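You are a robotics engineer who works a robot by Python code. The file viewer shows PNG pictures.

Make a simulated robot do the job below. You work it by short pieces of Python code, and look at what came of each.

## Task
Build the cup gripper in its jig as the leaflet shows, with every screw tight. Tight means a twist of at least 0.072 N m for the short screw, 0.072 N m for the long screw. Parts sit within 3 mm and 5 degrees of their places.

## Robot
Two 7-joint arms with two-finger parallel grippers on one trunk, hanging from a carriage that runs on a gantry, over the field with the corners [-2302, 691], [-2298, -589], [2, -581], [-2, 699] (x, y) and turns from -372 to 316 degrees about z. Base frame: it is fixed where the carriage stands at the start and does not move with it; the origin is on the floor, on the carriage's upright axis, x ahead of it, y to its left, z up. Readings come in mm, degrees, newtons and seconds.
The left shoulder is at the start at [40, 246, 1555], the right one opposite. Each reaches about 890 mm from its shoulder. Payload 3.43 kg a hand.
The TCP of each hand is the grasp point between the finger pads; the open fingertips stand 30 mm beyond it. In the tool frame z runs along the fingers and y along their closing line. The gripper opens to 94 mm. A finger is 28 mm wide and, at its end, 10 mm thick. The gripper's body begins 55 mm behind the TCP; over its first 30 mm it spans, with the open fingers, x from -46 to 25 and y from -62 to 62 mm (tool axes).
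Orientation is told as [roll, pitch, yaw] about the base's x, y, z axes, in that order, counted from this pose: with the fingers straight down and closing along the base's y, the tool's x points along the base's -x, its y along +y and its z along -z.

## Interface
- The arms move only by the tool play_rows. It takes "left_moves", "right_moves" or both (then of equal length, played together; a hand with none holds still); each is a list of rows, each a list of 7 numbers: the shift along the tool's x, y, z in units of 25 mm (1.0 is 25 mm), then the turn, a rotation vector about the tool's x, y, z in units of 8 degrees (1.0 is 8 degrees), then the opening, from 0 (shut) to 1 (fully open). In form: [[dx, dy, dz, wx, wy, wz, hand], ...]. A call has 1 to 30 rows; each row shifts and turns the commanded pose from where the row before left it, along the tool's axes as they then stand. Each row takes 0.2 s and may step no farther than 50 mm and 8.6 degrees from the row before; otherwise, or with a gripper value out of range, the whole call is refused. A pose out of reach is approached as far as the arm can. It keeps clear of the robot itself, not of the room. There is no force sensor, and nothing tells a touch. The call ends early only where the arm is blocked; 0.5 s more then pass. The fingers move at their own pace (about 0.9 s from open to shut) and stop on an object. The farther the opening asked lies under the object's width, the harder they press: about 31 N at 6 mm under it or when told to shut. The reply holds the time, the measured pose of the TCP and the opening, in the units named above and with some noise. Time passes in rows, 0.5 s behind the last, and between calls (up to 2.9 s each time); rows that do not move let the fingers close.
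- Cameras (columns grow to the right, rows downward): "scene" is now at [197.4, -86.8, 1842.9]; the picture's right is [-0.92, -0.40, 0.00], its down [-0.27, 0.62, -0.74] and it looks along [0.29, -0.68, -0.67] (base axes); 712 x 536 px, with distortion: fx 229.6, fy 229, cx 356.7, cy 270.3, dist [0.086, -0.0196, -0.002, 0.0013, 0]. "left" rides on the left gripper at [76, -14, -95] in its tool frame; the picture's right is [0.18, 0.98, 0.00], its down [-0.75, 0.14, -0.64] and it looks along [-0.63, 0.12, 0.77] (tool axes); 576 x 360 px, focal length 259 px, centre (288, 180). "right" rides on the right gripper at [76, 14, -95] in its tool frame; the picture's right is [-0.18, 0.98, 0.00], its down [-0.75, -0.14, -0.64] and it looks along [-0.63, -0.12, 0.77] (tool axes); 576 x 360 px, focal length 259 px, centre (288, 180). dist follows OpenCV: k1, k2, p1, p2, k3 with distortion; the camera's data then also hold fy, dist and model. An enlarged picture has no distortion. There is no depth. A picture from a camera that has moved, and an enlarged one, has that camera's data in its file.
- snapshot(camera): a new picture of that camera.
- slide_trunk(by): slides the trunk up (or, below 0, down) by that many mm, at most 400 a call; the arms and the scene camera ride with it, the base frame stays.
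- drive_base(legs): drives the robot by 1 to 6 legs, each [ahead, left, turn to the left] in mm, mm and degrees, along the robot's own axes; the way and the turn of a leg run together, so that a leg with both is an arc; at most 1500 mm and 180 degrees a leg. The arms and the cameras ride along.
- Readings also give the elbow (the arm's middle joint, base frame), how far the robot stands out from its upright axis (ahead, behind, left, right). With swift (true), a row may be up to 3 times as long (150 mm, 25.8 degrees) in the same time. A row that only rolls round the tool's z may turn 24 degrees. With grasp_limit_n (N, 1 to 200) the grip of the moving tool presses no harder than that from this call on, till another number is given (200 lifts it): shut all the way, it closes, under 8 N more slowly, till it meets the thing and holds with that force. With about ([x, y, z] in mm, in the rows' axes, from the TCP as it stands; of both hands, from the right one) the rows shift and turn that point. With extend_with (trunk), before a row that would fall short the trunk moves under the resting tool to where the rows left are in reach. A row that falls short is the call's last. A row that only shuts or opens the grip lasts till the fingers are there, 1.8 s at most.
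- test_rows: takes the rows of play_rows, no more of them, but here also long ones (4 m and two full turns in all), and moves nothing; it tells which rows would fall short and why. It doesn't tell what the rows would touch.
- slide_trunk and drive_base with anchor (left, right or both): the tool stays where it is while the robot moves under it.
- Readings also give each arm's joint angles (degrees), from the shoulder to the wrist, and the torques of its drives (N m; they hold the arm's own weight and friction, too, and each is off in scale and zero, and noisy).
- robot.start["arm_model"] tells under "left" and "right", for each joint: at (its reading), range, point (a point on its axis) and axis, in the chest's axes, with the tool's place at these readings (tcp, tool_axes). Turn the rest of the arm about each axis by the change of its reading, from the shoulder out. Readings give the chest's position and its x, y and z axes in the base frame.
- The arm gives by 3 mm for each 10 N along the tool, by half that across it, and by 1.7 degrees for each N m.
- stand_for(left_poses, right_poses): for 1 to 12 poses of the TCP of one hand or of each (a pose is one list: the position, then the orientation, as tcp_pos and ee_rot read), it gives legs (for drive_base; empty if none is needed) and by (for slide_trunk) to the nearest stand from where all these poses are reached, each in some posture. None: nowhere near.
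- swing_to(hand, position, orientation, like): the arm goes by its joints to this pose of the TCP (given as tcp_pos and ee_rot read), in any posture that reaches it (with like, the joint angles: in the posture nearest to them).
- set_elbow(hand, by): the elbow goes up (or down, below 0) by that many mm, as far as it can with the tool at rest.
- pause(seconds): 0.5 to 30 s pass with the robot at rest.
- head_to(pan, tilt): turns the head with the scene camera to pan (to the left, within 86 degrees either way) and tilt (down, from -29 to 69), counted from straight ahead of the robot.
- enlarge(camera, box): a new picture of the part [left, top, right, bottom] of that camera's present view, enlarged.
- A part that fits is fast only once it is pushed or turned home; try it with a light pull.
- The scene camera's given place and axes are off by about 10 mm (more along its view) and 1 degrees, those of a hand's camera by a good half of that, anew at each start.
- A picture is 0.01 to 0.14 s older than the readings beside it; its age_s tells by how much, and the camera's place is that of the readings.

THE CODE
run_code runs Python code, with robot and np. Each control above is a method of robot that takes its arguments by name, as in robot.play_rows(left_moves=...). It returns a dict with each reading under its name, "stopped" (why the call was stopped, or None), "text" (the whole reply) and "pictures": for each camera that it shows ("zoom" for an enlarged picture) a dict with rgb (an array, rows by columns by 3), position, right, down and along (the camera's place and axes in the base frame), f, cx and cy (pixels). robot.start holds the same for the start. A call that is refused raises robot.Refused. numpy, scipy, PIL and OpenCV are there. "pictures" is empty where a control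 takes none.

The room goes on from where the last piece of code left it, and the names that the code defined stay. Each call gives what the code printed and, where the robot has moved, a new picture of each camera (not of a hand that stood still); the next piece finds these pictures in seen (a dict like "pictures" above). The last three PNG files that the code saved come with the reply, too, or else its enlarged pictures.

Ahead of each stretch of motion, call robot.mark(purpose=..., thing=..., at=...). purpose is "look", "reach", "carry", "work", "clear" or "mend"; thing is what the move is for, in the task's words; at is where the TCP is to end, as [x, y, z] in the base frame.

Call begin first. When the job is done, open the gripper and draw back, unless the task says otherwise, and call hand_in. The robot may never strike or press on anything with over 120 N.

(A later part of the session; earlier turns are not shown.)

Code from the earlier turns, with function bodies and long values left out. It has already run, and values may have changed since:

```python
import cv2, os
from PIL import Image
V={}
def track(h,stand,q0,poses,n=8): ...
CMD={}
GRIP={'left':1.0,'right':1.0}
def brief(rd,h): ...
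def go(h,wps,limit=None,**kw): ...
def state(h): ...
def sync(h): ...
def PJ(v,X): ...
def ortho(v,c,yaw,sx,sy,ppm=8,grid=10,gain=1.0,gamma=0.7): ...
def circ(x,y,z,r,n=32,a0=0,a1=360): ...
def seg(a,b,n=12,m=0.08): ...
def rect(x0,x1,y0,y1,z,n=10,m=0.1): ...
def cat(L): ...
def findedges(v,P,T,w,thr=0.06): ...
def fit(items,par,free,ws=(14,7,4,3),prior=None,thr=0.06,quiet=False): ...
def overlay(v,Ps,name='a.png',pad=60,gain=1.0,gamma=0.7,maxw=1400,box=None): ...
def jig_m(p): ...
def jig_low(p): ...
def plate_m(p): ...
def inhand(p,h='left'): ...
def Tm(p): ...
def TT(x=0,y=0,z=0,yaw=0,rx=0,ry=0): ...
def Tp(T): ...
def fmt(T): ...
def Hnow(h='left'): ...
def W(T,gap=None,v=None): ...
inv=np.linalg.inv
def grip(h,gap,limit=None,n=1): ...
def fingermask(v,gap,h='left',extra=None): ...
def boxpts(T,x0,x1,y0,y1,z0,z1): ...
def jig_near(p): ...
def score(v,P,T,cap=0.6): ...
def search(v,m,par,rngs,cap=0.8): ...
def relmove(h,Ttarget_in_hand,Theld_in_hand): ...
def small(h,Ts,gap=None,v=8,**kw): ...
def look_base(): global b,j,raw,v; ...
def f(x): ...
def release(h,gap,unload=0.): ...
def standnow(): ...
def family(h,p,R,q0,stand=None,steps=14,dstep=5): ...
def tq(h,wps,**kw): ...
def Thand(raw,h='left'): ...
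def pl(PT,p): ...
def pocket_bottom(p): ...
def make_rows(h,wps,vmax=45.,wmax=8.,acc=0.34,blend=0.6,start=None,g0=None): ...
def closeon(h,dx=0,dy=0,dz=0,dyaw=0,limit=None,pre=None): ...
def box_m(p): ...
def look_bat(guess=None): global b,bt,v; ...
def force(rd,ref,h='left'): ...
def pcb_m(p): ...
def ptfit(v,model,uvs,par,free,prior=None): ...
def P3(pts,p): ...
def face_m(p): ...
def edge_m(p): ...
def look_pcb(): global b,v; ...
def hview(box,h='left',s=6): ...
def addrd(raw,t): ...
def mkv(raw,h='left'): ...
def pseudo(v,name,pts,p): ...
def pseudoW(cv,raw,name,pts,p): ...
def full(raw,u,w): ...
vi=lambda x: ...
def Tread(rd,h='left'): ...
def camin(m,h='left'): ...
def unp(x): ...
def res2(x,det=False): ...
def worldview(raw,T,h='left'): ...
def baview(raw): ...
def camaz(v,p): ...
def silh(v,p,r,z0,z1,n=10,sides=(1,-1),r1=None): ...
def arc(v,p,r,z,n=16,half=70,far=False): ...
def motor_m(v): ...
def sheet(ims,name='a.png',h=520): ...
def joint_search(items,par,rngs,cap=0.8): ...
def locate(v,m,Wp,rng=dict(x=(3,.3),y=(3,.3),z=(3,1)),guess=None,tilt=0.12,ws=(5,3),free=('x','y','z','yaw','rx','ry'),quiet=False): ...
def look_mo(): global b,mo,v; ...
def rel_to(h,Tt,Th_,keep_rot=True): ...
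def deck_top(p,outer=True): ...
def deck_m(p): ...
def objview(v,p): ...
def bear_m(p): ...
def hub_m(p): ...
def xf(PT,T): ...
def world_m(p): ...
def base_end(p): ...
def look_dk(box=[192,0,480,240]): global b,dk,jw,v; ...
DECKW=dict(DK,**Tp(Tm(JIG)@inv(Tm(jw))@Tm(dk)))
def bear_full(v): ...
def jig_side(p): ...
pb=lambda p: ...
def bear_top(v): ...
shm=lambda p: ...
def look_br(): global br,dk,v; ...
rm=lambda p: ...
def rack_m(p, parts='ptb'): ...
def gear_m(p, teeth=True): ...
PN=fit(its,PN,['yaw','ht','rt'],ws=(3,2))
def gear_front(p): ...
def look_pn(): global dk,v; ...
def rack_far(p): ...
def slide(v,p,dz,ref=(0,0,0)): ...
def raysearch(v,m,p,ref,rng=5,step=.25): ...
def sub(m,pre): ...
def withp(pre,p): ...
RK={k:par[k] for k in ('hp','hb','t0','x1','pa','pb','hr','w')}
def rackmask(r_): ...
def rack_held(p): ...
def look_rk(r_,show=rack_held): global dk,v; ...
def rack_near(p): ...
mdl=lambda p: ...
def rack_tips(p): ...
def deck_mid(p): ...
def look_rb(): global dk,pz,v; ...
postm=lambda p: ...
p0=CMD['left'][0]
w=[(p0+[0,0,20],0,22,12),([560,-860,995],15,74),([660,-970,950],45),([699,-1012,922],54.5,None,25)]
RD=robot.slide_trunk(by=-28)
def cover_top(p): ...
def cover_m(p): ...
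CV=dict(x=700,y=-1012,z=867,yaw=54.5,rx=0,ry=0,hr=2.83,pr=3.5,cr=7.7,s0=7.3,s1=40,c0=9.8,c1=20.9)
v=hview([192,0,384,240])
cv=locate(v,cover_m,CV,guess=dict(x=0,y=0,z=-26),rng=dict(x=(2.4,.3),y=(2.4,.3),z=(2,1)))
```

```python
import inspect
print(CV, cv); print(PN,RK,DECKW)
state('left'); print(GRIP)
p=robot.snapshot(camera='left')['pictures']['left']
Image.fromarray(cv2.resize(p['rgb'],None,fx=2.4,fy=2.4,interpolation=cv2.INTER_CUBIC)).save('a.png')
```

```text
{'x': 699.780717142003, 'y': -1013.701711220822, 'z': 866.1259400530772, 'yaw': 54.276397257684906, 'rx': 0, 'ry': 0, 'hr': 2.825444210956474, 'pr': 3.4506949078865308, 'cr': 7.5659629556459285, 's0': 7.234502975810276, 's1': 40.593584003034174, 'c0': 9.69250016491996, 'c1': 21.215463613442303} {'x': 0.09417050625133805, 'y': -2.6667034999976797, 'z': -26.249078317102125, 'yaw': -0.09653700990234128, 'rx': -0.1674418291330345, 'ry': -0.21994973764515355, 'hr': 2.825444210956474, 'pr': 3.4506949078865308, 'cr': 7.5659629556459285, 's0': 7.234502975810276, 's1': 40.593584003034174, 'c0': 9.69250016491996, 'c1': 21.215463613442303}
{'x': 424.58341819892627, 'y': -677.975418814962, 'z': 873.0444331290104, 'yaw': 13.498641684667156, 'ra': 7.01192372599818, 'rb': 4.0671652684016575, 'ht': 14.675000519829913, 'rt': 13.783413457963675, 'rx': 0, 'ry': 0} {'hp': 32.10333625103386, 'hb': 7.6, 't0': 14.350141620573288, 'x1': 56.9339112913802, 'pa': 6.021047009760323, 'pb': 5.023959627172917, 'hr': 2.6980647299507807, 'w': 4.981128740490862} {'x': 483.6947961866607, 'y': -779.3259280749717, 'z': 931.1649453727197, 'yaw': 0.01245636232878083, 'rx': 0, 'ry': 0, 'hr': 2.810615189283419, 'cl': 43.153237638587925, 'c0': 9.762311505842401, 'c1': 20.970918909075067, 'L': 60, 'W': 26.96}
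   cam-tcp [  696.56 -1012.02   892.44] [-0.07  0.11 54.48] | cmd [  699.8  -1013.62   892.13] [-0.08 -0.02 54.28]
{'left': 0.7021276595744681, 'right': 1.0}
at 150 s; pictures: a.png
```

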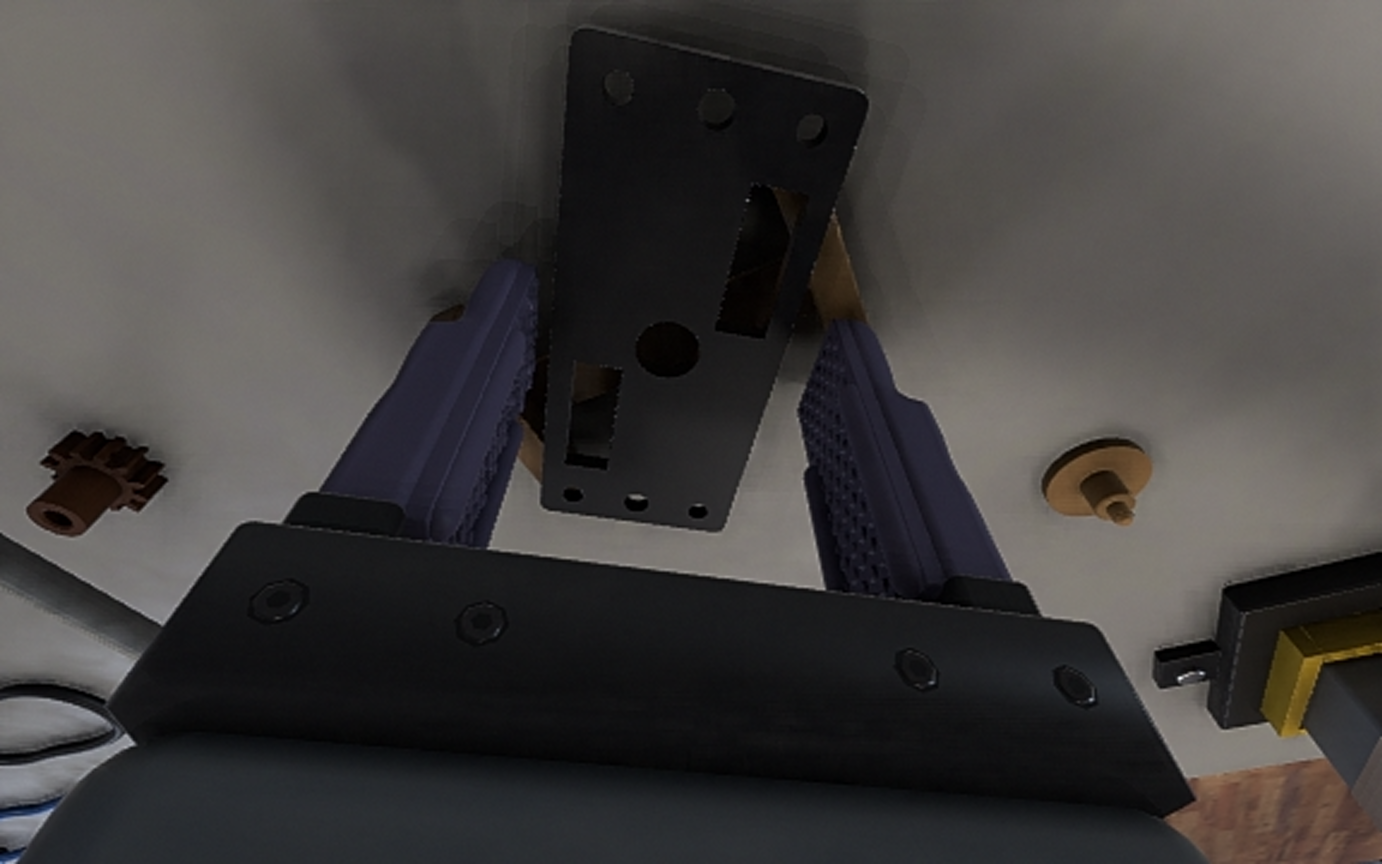

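```python
robot.mark(purpose='reach',thing='cover',at=[698.5,-1013.5,891.7])
closeon('left',0,-2.0,-0.5,limit=200)
print(RD['text'][:900])
v=hview([200,0,400,240]);
m=fingermask(v,RD['left_opening'] if 'left_opening' in RD else 54)
print(RD.keys())
```

```text
t 150.9 left tcp [697.3, -1012.7, 892.9] [-0.1, -0.2, 54.3] gap 53.0 q [39.0, 30.0, 40.2, 28.5, 25.0, -74.4, 71.6] chestz 1405.7 stopped None
time_s: 150.9
left_tcp_pos: [697.3, -1012.7, 892.9]
left_ee_rot: [-0.1, -0.2, 54.3]
left_finger_gap: 53.0
left_joint angles: [39.0, 30.0, 40.2, 28.5, 25.0, -74.4, 71.6]
left_joint torques: [18.99, 14.11, -0.65, 9.43, -0.37, 0.13, 0.19]
left_elbow: [434.1, -805.5, 1202.9]
right_tcp_pos: [-441.5, -874.7, 1081.5]
right_ee_rot: [0.0, 0.0, -89.7]
right_finger_gap: 94.2
right_joint angles: [-32.5, 86.5, 22.7, 125.9, -83.7, -8.2, 123.9]
right_joint torques: [7.66, 13.38, 7.47, 1.64, -0.11, -0.06, -0.06]
right_elbow: [-583.4, -631.2, 1385.5]
left joints allow a turn about the tool's z of: [300.0, -110.0]
trunk travel left (down, up): [-559.0, 222.0]
robot x, y, heading: [-1.9, -570.6, -89.7]
stands out: [542.0, 94.0, 751.0, 657.0]
chest position: [-1.0, -571.9, 1405.7]
chest axes: [[0.0038, -1.0, 0.0], [1.0, 0.0038, 0.0], [0.0, 0.0, 1.0]]
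head pan, tilt: [49.9, 51.9]
dict_keys(['stopped', 'text', 'time_s', 'left_tcp_pos', 'left_ee_rot', 'left_finger_gap', 'left_joint angles', 'left_joint torques', 'left_elbow', 'right_tcp_pos', 'right_ee_rot', 'right_finger_gap', 'right_joint angles', 'right_joint torques', 'right_elbow', "left joints allow a turn about the tool's z of", 'trunk travel left (down, up)', 'robot x, y, heading', 'stands out', 'chest position', 'chest axes', 'head pan, tilt', 'pictures'])
at 151 s; pictures: scene, left, 1118_zoom.png, 1119_zoom.png, 1120_zoom.png
```

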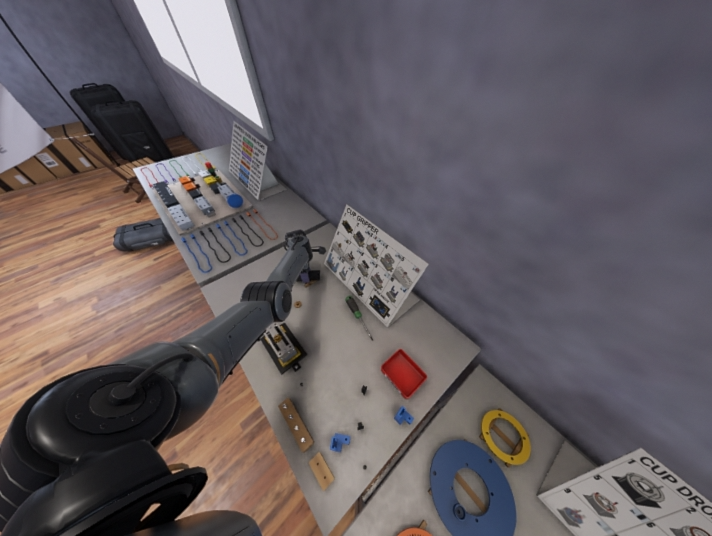

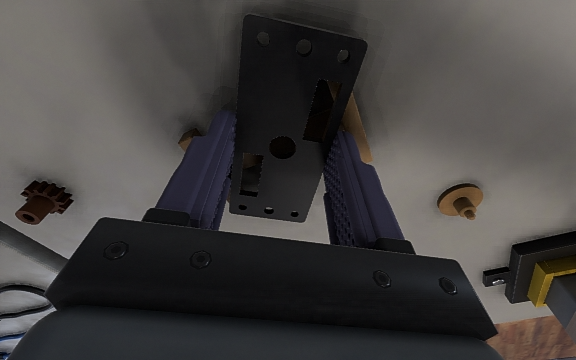

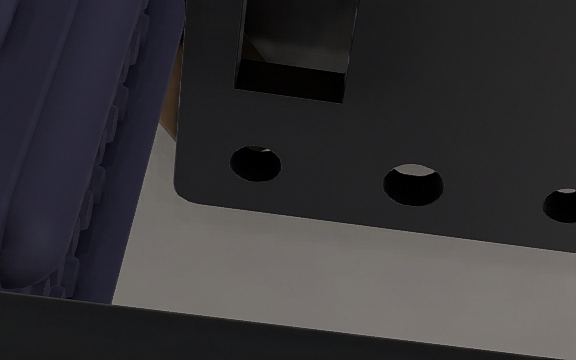

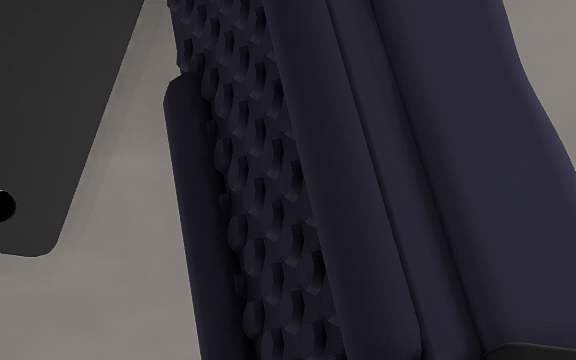

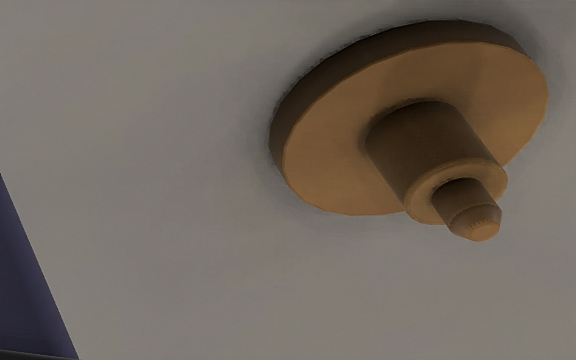

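```python
v['mask']=fingermask(v,53.0)
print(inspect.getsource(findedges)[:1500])
cv2_=fit([(v,cover_m)],dict(cv,y=-0.3),['x','y','z','yaw','rx','ry'],ws=(10,6,4,3),prior=dict(rx=.5,ry=.5))
overlay(v,[cover_m(cv2_)],gain=2.0)
state('left')
```

```text
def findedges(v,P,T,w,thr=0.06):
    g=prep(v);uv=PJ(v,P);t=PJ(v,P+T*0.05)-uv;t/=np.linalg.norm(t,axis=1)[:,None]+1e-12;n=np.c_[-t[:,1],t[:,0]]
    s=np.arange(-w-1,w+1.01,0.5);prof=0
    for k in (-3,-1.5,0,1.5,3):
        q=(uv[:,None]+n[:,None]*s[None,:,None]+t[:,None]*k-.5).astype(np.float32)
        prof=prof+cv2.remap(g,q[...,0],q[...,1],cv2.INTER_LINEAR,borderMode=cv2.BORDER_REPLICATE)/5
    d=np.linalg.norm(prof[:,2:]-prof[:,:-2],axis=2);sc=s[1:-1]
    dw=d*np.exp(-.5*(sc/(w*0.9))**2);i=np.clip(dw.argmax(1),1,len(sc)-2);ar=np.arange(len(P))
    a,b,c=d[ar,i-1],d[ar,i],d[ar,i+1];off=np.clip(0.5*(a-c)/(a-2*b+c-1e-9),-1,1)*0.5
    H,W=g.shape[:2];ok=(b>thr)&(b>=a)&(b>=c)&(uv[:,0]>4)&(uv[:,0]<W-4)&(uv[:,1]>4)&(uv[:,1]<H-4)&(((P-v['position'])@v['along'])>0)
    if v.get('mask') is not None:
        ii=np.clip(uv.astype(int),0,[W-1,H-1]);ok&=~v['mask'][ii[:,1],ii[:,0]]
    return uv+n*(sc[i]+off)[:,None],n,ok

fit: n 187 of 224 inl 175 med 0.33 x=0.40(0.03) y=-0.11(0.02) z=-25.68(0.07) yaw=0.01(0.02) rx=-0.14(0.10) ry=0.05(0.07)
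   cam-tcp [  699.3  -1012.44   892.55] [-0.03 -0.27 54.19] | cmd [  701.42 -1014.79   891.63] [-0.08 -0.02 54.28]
at 151 s; pictures: a.png
```

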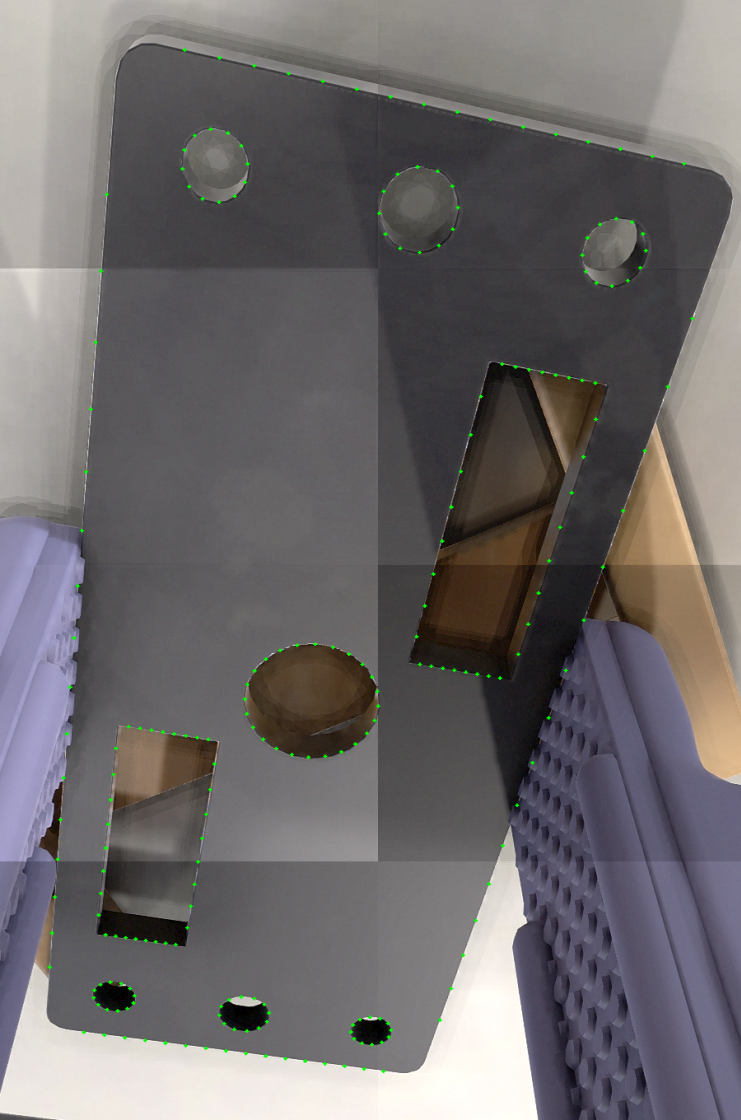

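```python
HC=cv2_
robot.mark(purpose='carry',thing='cover',at=[483.7,-779.3,962])
RD=robot.slide_trunk(by=35); brief(RD,'left'); sync('left'); state('left')
Tg=Tm(DECKW)@TT(0,0,0)@inv(TT(HC['x'],HC['y'],0)); print(Tp(Tg))
p0=CMD['left'][0]
wps=[((p0[0]-30,p0[1]+32,980),48,None,40),((560,-860,1002),18,None,45),((Tg[0,3],Tg[1,3],1000),0,None,35)]
rows,poses=tq('left',wps)
```

```text
t 152.0 left tcp [698.1, -1013.2, 926.2] [-0.1, -0.2, 54.3] gap 53.0 q [38.8, 30.0, 40.0, 28.9, 24.6, -74.8, 72.1] chestz 1440.5 stopped None
   cam-tcp [  699.09 -1013.59   926.87] [-0.12 -0.23 54.36] | cmd [  699.09 -1013.59   926.87] [-0.12 -0.23 54.36]
{'x': 483.29491274965807, 'y': -779.2186247607485, 'z': 931.1649453727197, 'rx': 0.0, 'ry': 0.0, 'yaw': 0.01245636232878083}
11 every row is in reach
at 152 s; pictures: scene, right, left
```

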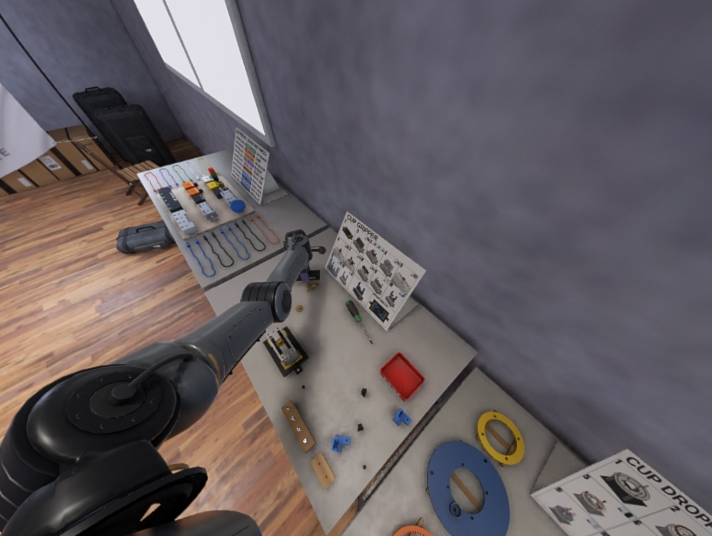

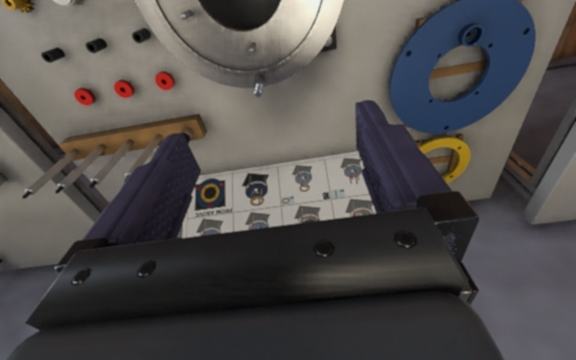

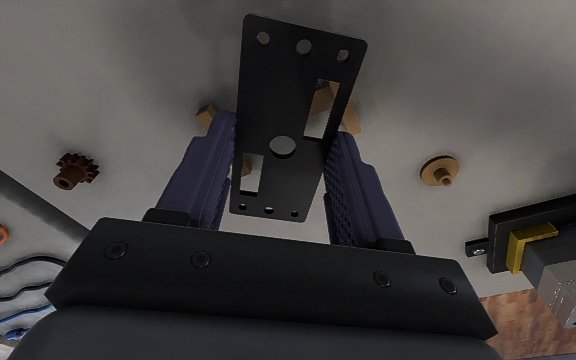

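```python
go('left',wps); state('left')
v=hview([190,0,400,250]);v['mask']=fingermask(v,53.0)
hc=fit([(v,cover_m)],HC,['x','y','z','yaw','rx','ry'],ws=(6,4,3),prior=dict(rx=.5,ry=.5))
Td=inv(v['Th'])@Tm(DECKW);g=dict(DECKW,**Tp(Td));print(fmt(g) if False else Tp(Td))
overlay(v,[cover_m(hc),deck_m(g)],gain=1.3)
```

```text
t 154.6 left tcp [481.7, -778.5, 1001.7] [-0.3, 0.1, 0.2] gap 53.0 q [-17.6, -4.6, 41.0, 124.1, 26.0, -109.4, 24.8] chestz 1440.6 stopped None
   cam-tcp [ 481.99 -778.08 1001.39] [-0.3   0.1   0.17] | cmd [ 483.29 -779.22 1000.  ] [ 0.  0. -0.]
fit: n 189 of 224 inl 169 med 0.38 x=0.48(0.03) y=-0.10(0.02) z=-25.69(0.07) yaw=0.02(0.03) rx=-0.15(0.10) ry=0.12(0.06)
{'x': 1.8265140168844027, 'y': -0.8812627419390537, 'z': -70.22934259588305, 'rx': 0.30262689735061055, 'ry': -0.1015447389870255, 'yaw': -0.1561909037833962}
at 155 s; pictures: scene, left, a.png
```

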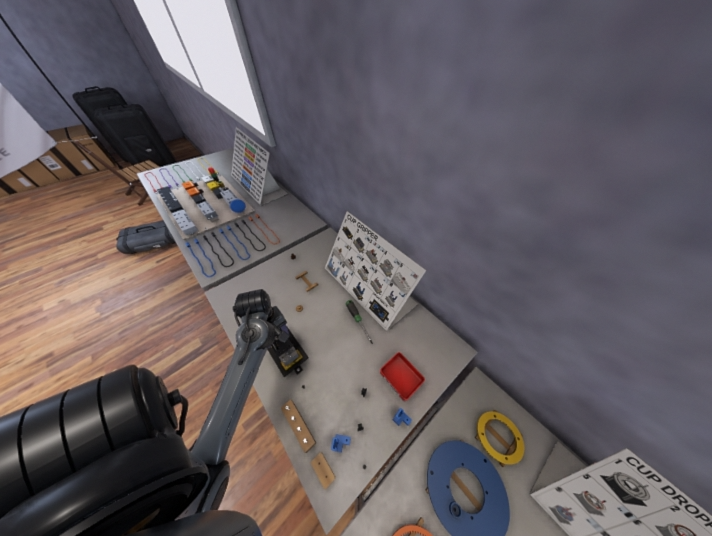

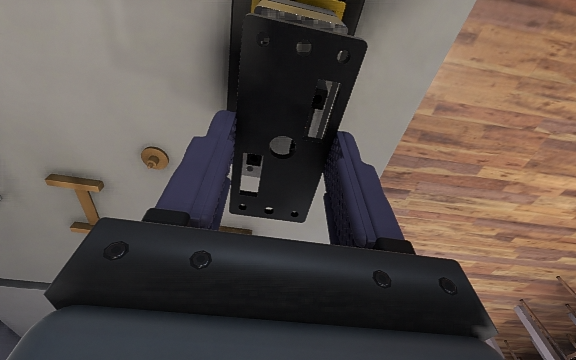

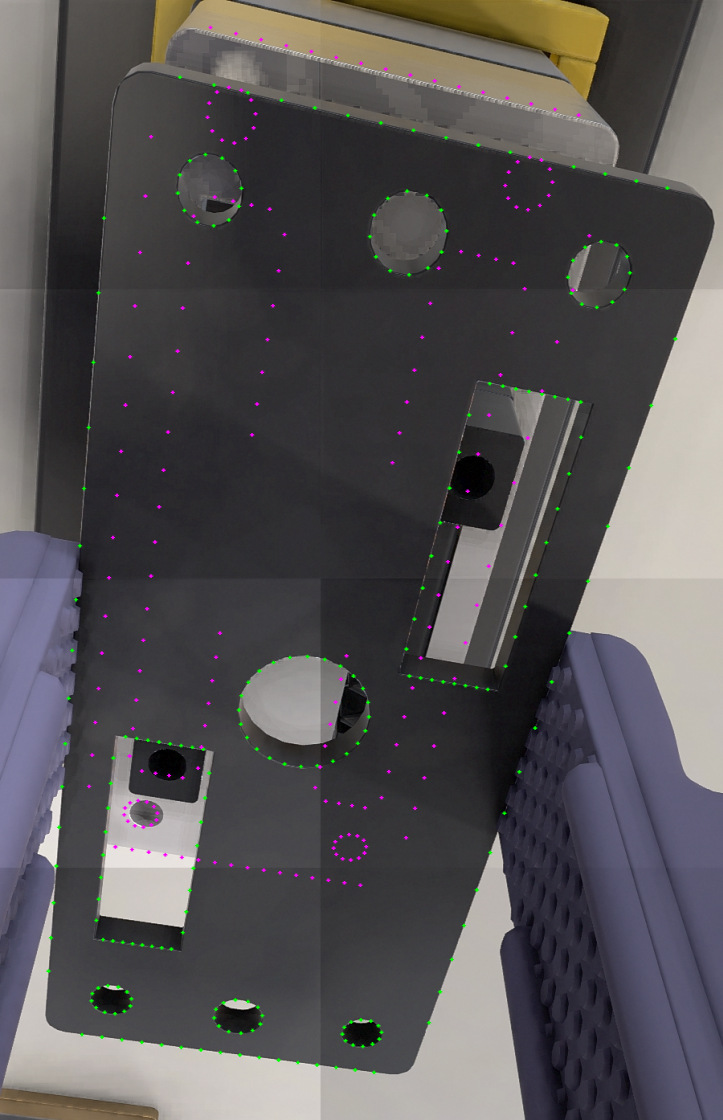

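```python
def polymask(v,P):
    H,Wd=v['rgb'].shape[:2];m=np.zeros((H,Wd),np.uint8);cv2.fillPoly(m,[(PJ(v,np.array(P,float))*16).astype(np.int32)],1,shift=4);return m>0
def covermask(v,hc,th=5.,dil=3):
    T=Tm(hc);f=lambda P:(T[:3,:3]@np.array(P,float).T).T+T[:3,3]
    R_=lambda x0,x1,y0,y1,z:f([(x0,y0,z),(x1,y0,z),(x1,y1,z),(x0,y1,z)])
    C_=lambda x,y,r,z:f([(x+r*np.cos(a),y+r*np.sin(a),z) for a in np.linspace(0,2*np.pi,40)])
    m=polymask(v,R_(-60,60,-27,27,0))|polymask(v,R_(-60,60,-27,27,-th))
    for s in (1,-1):
        m&=~(polymask(v,R_(s*hc['s0'],s*hc['s1'],-s*hc['c0'],-s*hc['c1'],0))&polymask(v,R_(s*hc['s0'],s*hc['s1'],-s*hc['c0'],-s*hc['c1'],-th)))
    m&=~(polymask(v,C_(0,0,hc['cr'],0))&polymask(v,C_(0,0,hc['cr'],-th)))
    return cv2.dilate(m.astype(np.uint8),np.ones((2*dil+1,2*dil+1),np.uint8))>0
v2=dict(v);v2['mask']=v['mask']|covermask(v,hc)
res=[]
for (px,py) in [(-25,15.9),(24.5,-14.8)]:
    g0=dict(Tp(Td@TT(px,py,24)))
    g1=joint_search([(v2,postm)],g0,dict(x=(2,.2),y=(2,.2)))
    g1=fit([(v2,postm)],g1,['x','y'],ws=(5,3));res.append(g1)
    print('in cover frame',Tp(inv(Tm(hc))@Tm(g1)))
overlay(v2,[postm(r) for r in res],gain=1.5)
```

```text
fit: n 34 of 52 inl 34 med 0.41 x=-22.78(0.04) y=15.47(0.04)
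in cover frame {'x': -23.215875202501802, 'y': 15.629654286347803, 'z': -20.50226487986758, 'rx': 0.4578168432975095, 'ry': -0.21682767520670593, 'yaw': -0.17537624456957485}
fit: n 40 of 52 inl 40 med 0.45 x=25.61(0.04) y=-15.27(0.04)
in cover frame {'x': 25.164605919170107, 'y': -15.123012411284606, 'z': -20.562049489548848, 'rx': 0.4578168432975095, 'ry': -0.21682767520670593, 'yaw': -0.17537624456957485}
at 155 s; pictures: a.png
```

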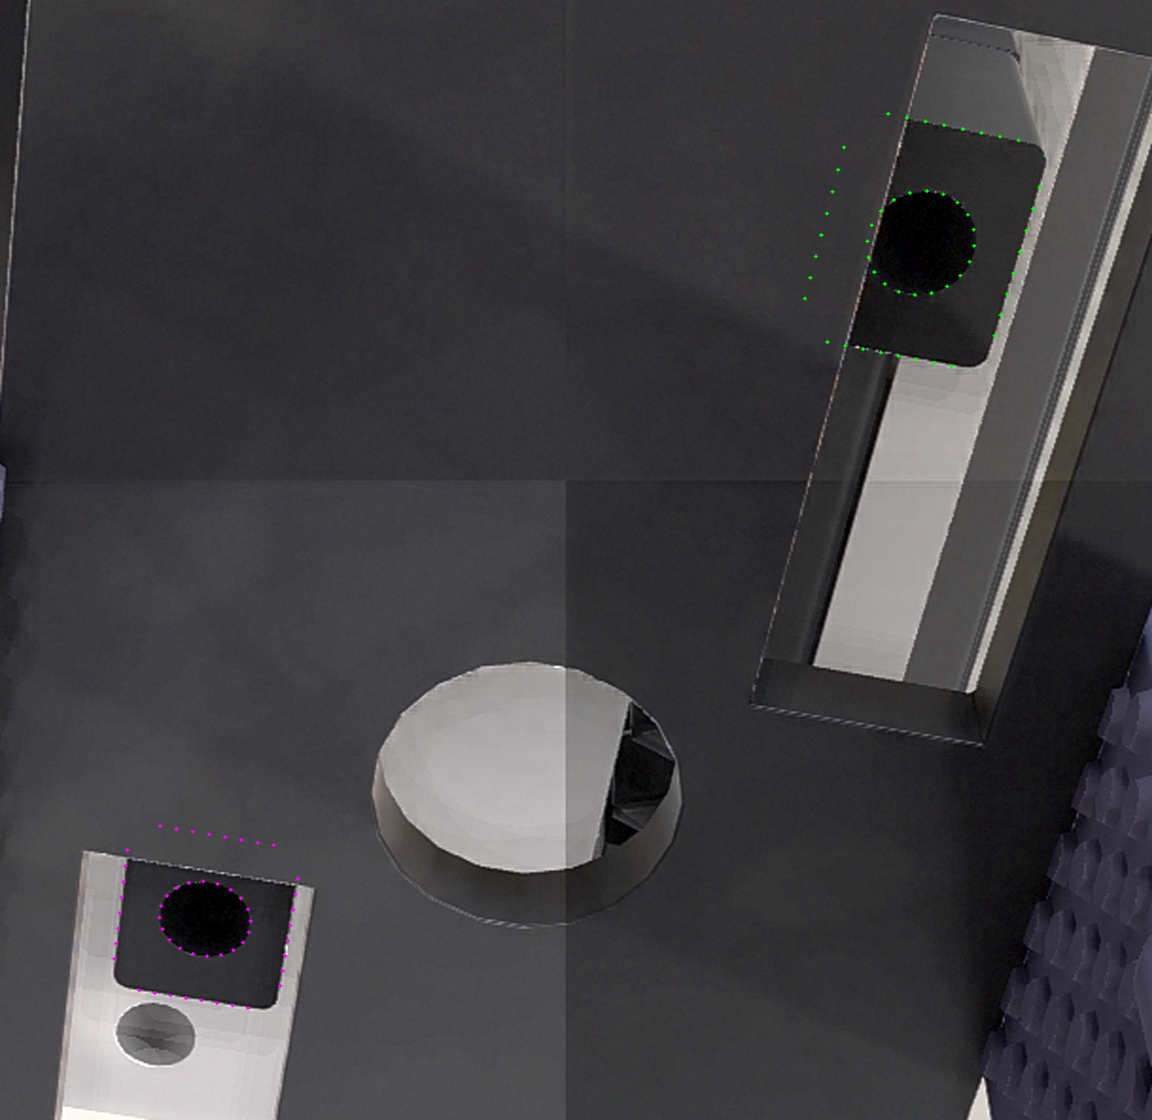

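```python
VC1=v2;REFC=RD
small('left',Hnow()@TT(1.0,0.1,-13.2),v=8);state('left')
def cshot():
    v=hview([190,0,400,250]);v['mask']=fingermask(v,53.0)
    hc=fit([(v,cover_m)],HC,['x','y','z','yaw','rx','ry'],ws=(6,4,3),prior=dict(rx=.5,ry=.5))
    Td=inv(v['Th'])@Tm(DECKW);print('deck by readings, in cover',{k:round(x,2) for k,x in Tp(inv(Tm(hc))@Td).items()})
    v2=dict(v);v2['mask']=v['mask']|covermask(v,hc)
    return v,v2,hc,Td
v,v2,hc,Td=cshot()
res=[]
for (px,py) in [(-25,15.9),(24.5,-14.8)]:
    g0=dict(Tp(Td@TT(px,py,24)))
    g1=joint_search([(v2,postm)],g0,dict(x=(2,.2),y=(2,.2)))
    g1=fit([(v2,postm)],g1,['x','y'],ws=(5,3));res.append(g1)
    print('in cover frame',{k:round(x,2) for k,x in Tp(inv(Tm(hc))@Tm(g1)).items()})
overlay(v,[postm(r) for r in res]+[cover_m(hc)],gain=1.5)
```

```text
t 155.4 left tcp [482.7, -779.3, 988.8] [-0.1, 0.2, -0.2] gap 53.0 q [-17.0, -5.3, 41.3, 121.9, 26.1, -107.3, 23.5] chestz 1440.6 stopped None
   cam-tcp [ 483.88 -779.44  988.61] [-0.25  0.1  -0.18] | cmd [ 484.29 -779.12  986.8 ] [ 0.  0. -0.]
fit: n 178 of 224 inl 162 med 0.33 x=0.47(0.02) y=-0.11(0.02) z=-25.66(0.07) yaw=0.03(0.03) rx=-0.15(0.09) ry=0.15(0.06)
deck by readings, in cover {'x': -0.48, 'y': 0.56, 'z': -31.79, 'rx': 0.39, 'ry': -0.25, 'yaw': 0.16}
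fit: n 49 of 52 inl 49 med 0.34 x=-24.88(0.02) y=16.48(0.03)
in cover frame {'x': -25.32, 'y': 16.63, 'z': -7.79, 'rx': 0.39, 'ry': -0.25, 'yaw': 0.16}
fit: n 40 of 52 inl 40 med 0.15 x=24.07(0.03) y=-14.06(0.03)
in cover frame {'x': 23.61, 'y': -13.93, 'z': -7.78, 'rx': 0.39, 'ry': -0.25, 'yaw': 0.16}
at 155 s; pictures: scene, left, a.png
```

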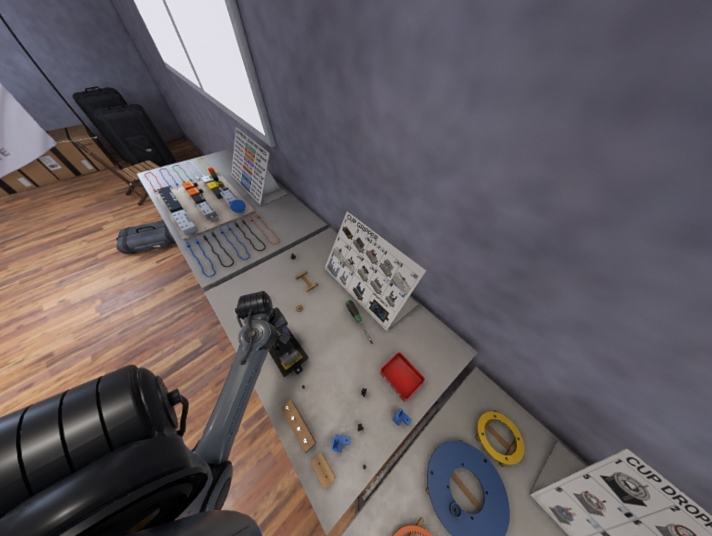

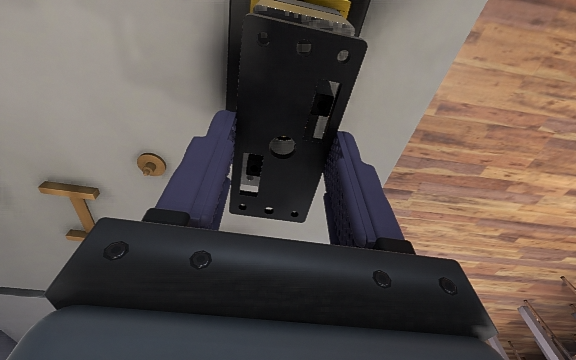

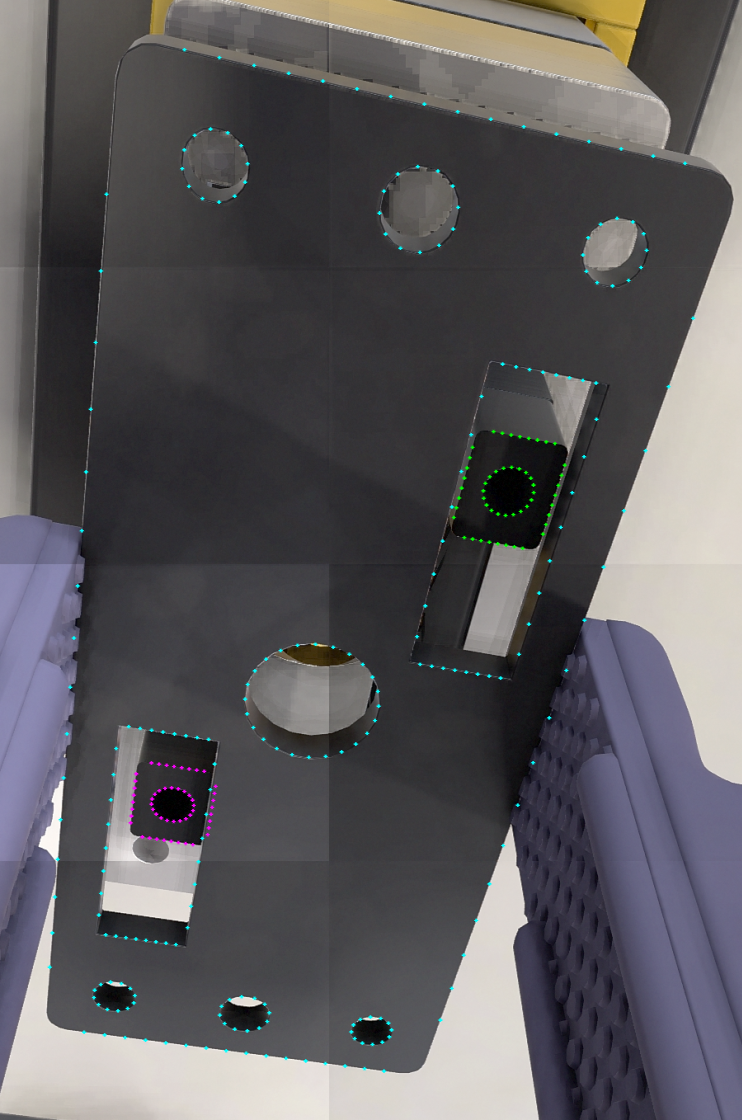

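```python
def cposts(v2,hc,Td,free=('x','y')):
    res=[]
    for (px,py) in [(-25,15.9),(24.5,-14.8)]:
        g0=dict(Tp(Td@TT(px,py,24)))
        g1=joint_search([(v2,postm)],g0,dict(x=(2,.2),y=(2,.2)))
        g1=fit([(v2,postm)],g1,list(free),ws=(5,3),quiet=True);res.append(g1)
        print('post in cover frame',{k:round(x,2) for k,x in Tp(inv(Tm(hc))@Tm(g1)).items() if k in 'xyz'})
    return res
small('left',Hnow()@TT(-0.3,1.1,-1.2),v=3);state('left')
v,v2,hc,Td=cshot();res=cposts(v2,hc,Td);REFC=RD
overlay(v,[postm(r) for r in res]+[cover_m(hc)],gain=1.5)
```

```text
t 156.0 left tcp [481.2, -778.1, 987.1] [-0.1, 0.2, -0.2] gap 53.0 q [-17.0, -5.6, 41.4, 121.8, 26.2, -107.0, 23.3] chestz 1440.6 stopped None
   cam-tcp [ 482.9  -779.49  987.04] [-0.28  0.14 -0.17] | cmd [ 483.99 -778.02  985.6 ] [ 0.  0. -0.]
fit: n 188 of 224 inl 166 med 0.33 x=0.47(0.03) y=-0.11(0.02) z=-25.67(0.07) yaw=0.02(0.03) rx=-0.17(0.09) ry=0.14(0.06)
deck by readings, in cover {'x': 0.53, 'y': 0.64, 'z': -30.21, 'rx': 0.45, 'ry': -0.29, 'yaw': 0.16}
post in cover frame {'x': -24.42, 'y': 16.06, 'z': -6.21}
post in cover frame {'x': 24.65, 'y': -14.6, 'z': -6.2}
at 156 s; pictures: scene, a.png
```

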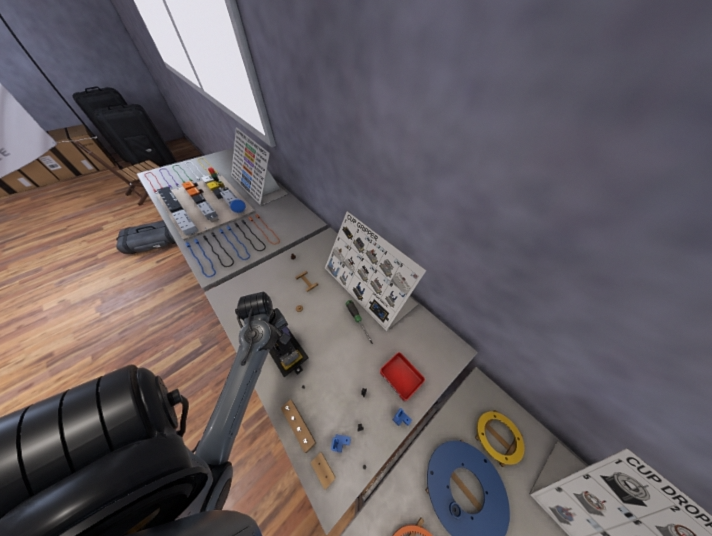

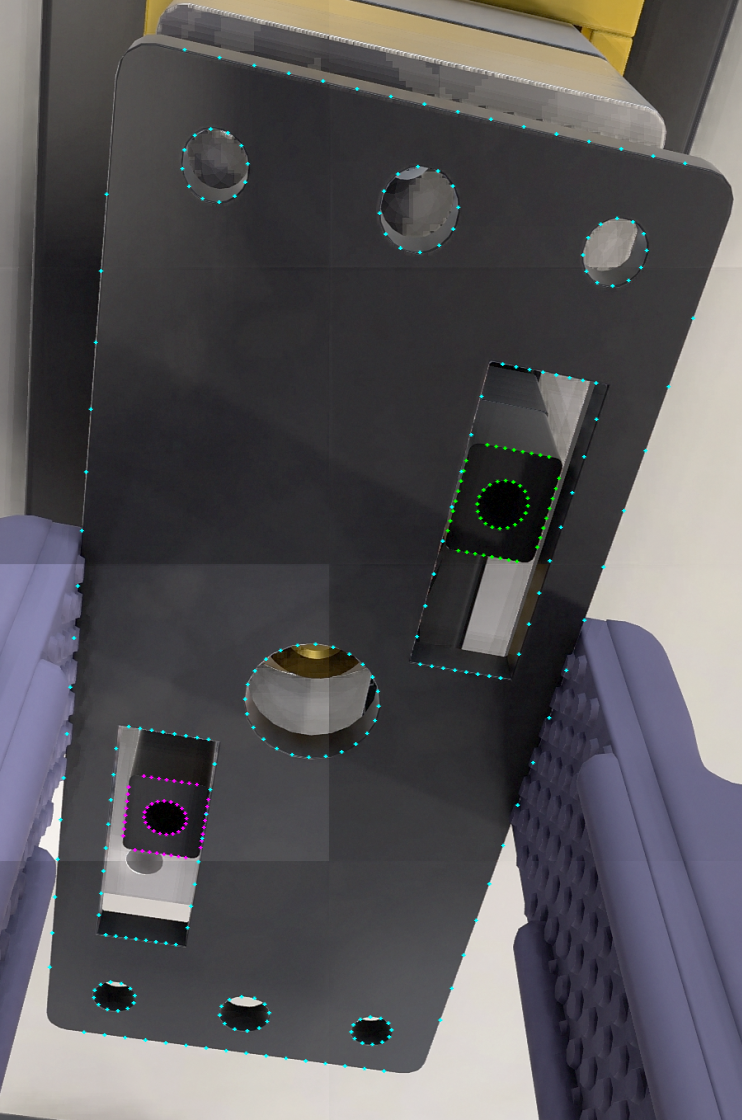

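```python
H0=Hnow();small('left',[H0@TT(0.2,0.75,-0.3),H0@TT(0.2,0.75,-5.)],v=3);state('left');print('F',force(RD,REFC))
v,v2,hc,Td=cshot();res=cposts(v2,hc,Td)
overlay(v,[postm(r) for r in res]+[cover_m(hc)],gain=1.5)
```

```text
t 157.0 left tcp [483.4, -776.7, 982.0] [-0.1, 0.2, -0.1] gap 53.0 q [-16.8, -6.1, 41.7, 121.1, 26.3, -106.1, 22.6] chestz 1440.6 stopped None
   cam-tcp [ 484.14 -777.66  981.1 ] [-0.24  0.19 -0.2 ] | cmd [ 484.19 -777.27  980.6 ] [ 0.  0. -0.]
F [-0.44  1.39  0.54]
fit: n 199 of 224 inl 178 med 0.40 x=0.49(0.02) y=-0.08(0.02) z=-25.73(0.07) yaw=0.02(0.03) rx=-0.22(0.10) ry=0.09(0.06)
deck by readings, in cover {'x': -0.73, 'y': -1.28, 'z': -24.21, 'rx': 0.46, 'ry': -0.28, 'yaw': 0.18}
post in cover frame {'x': -25.24, 'y': 14.82, 'z': -0.2}
post in cover frame {'x': 23.51, 'y': -16.18, 'z': -0.21}
at 157 s; pictures: scene, left, a.png
```

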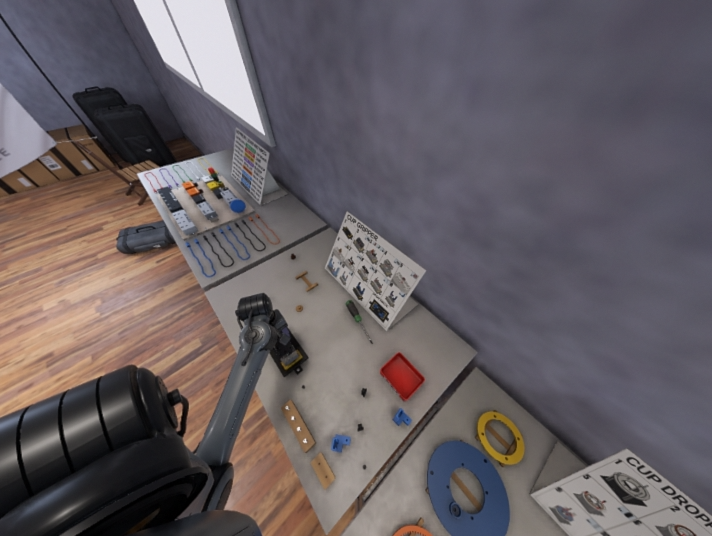

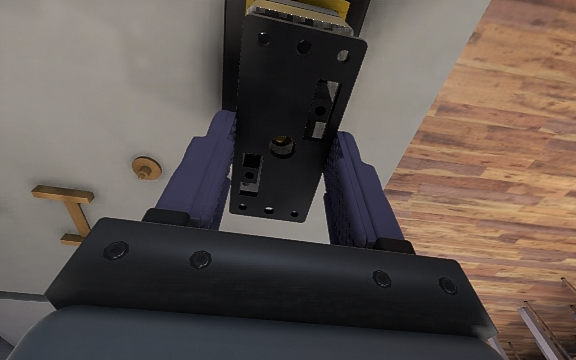

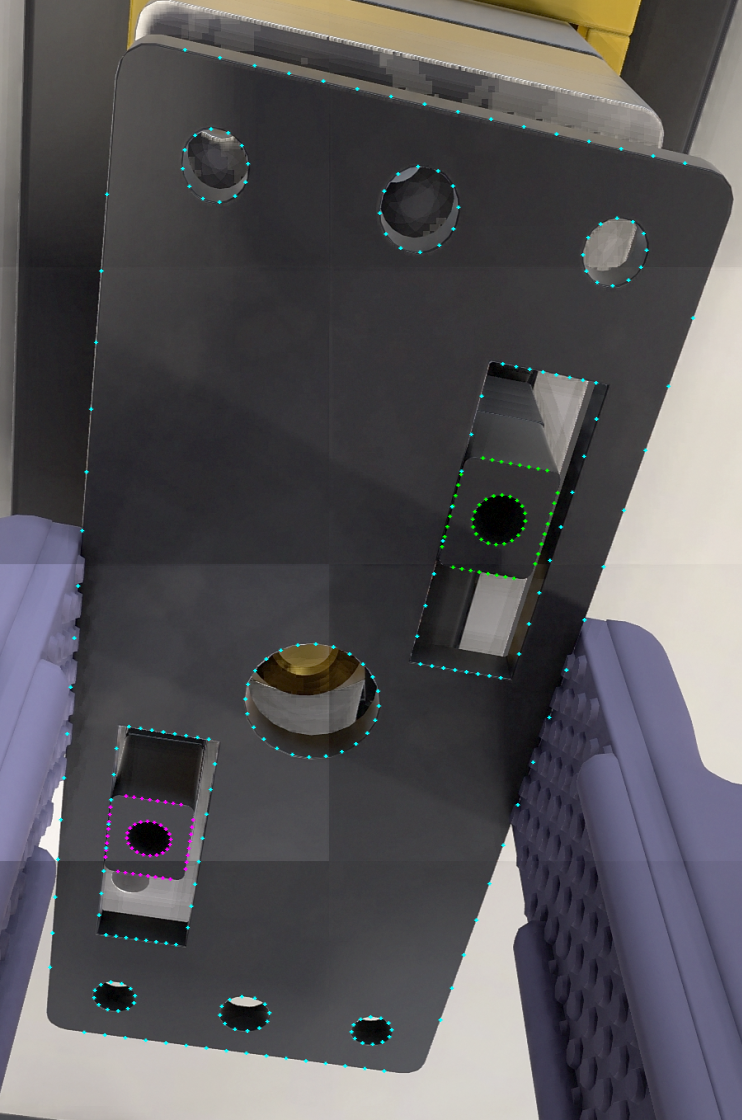

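```python
small('left',Hnow()@TT(-0.4,-0.6,-5.),v=4);state('left');print('F',force(RD,REFC))
v,v2,hc,Td=cshot();res=cposts(v2,hc,Td)
hubm=lambda p:pl(cat([circ(0,0,0,7.01,36),circ(0,0,0,4.07,24)]),p)
g0=dict(Tp(Td@TT(-.2,.3,12.8)));g1=joint_search([(v2,hubm)],g0,dict(x=(2,.2),y=(2,.2)));g1=fit([(v2,hubm)],g1,['x','y'],ws=(5,3));print('hub',Tp(inv(Tm(hc))@Tm(g1)))
overlay(v,[postm(r) for r in res]+[hubm(g1)],gain=1.5)
```

```text
t 157.8 left tcp [483.0, -777.7, 978.4] [-0.1, 0.2, -0.2] gap 53.0 q [-16.7, -6.2, 41.8, 120.6, 26.3, -105.5, 22.4] chestz 1440.6 stopped None
   cam-tcp [ 484.55 -778.32  977.99] [-0.21  0.12 -0.2 ] | cmd [ 483.79 -777.87  975.6 ] [ 0.  0. -0.]
F [-0.33  0.63  1.11]
fit: n 184 of 224 inl 168 med 0.46 x=0.47(0.03) y=-0.10(0.02) z=-25.65(0.08) yaw=0.04(0.03) rx=-0.25(0.12) ry=0.14(0.06)
deck by readings, in cover {'x': -1.18, 'y': -0.64, 'z': -21.19, 'rx': 0.47, 'ry': -0.26, 'yaw': 0.17}
post in cover frame {'x': -25.55, 'y': 14.8, 'z': 2.83}
post in cover frame {'x': 23.2, 'y': -15.84, 'z': 2.8}
fit: n 25 of 60 inl 24 med 0.10 x=-0.33(0.03) y=-0.90(0.04)
hub {'x': -0.7804962442171631, 'y': -0.7695881115649841, 'z': -8.385793371630758, 'rx': 0.4651666866010747, 'ry': -0.2566484096287256, 'yaw': 0.1667793809991227}
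at 158 s; pictures: scene, left, a.png
```

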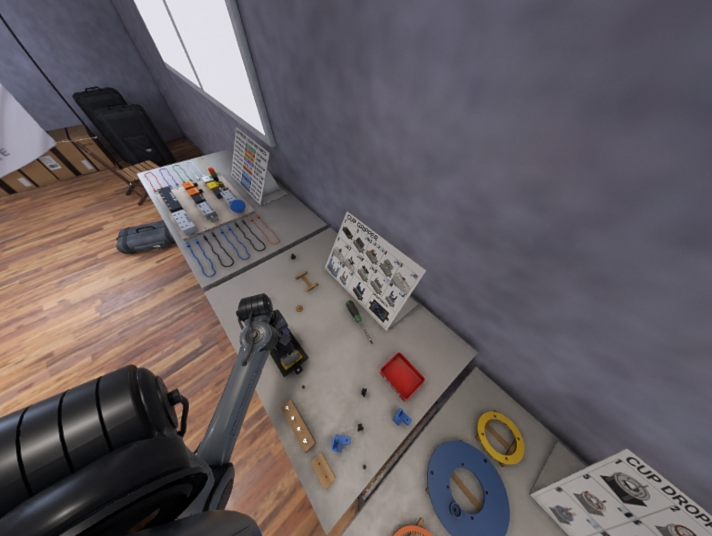

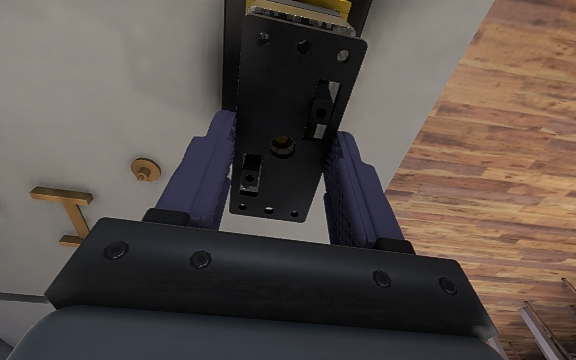

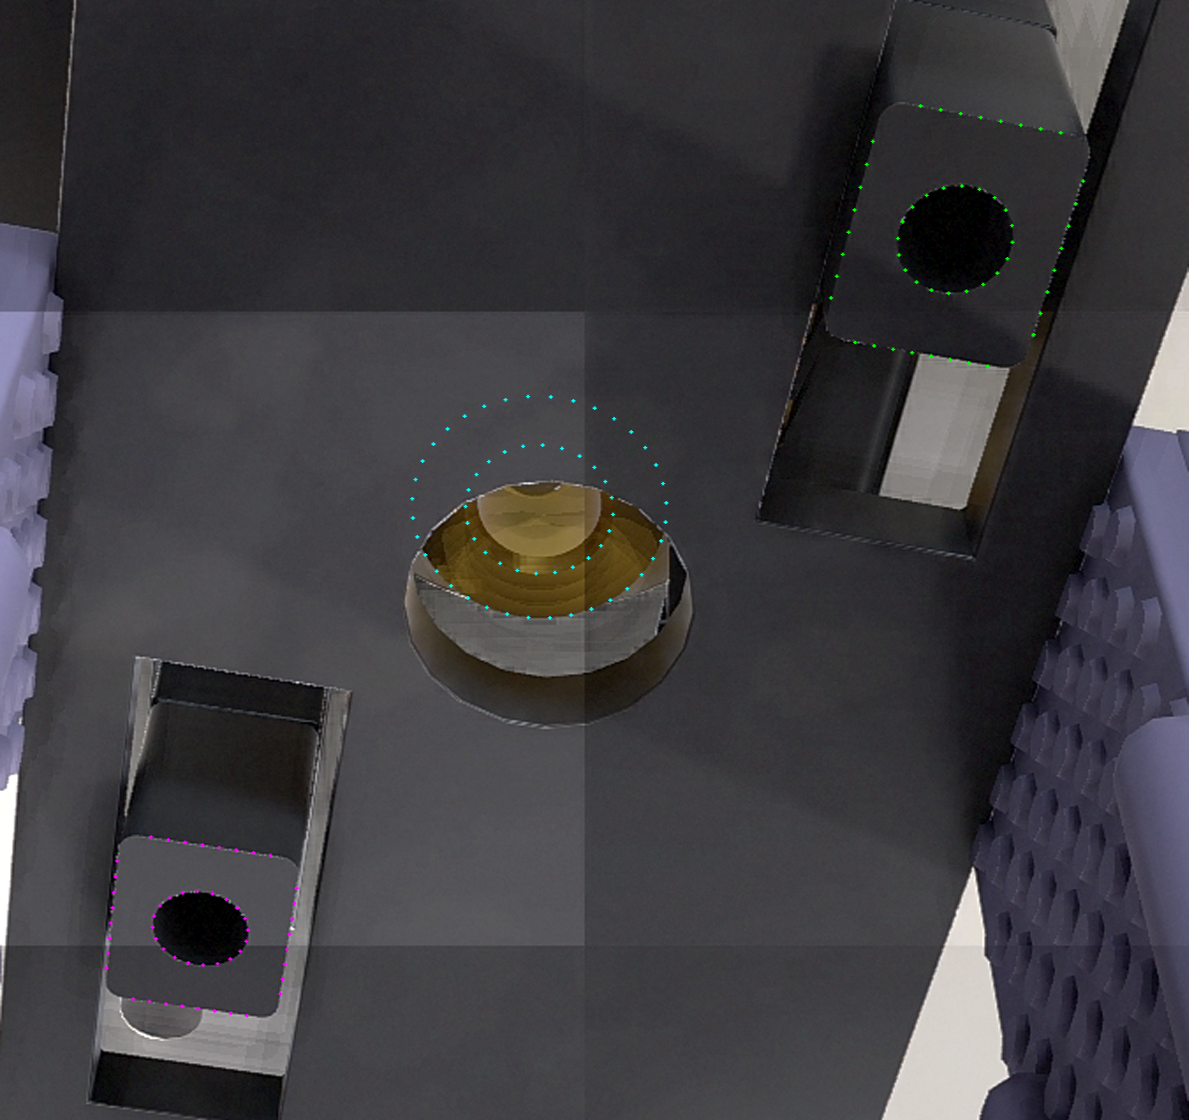

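```python
v=hview([190,0,400,250]);v['mask']=fingermask(v,53.0);v2=dict(v);v2['mask']=v['mask']|covermask(v,hc)
def deck_edge(p): return pl(cat([seg((-60,-20,0),(-60,20,0),24)]),p)
Td=inv(v['Th'])@Tm(DECKW)
g0=dict(DECKW,**Tp(Td));g0['y']=-0.9
g1=joint_search([(v2,deck_edge)],g0,dict(x=(2,.2)))
g1=fit([(v2,deck_edge)],g1,['x','yaw'],ws=(4,3));print(Tp(inv(Tm(hc))@Tm(g1)))
overlay(v,[deck_edge(g1),deck_edge(g0)],gain=1.2)
```

```text
fit: n 21 of 24 inl 19 med 0.12 x=-0.02(0.02) yaw=0.33(0.10)
{'x': -0.44846131742183093, 'y': -0.7088369302806836, 'z': -21.18548192997368, 'rx': 0.46486952408322024, 'ry': -0.2571855255666343, 'yaw': 0.28955211256408614}
at 158 s; pictures: a.png
```

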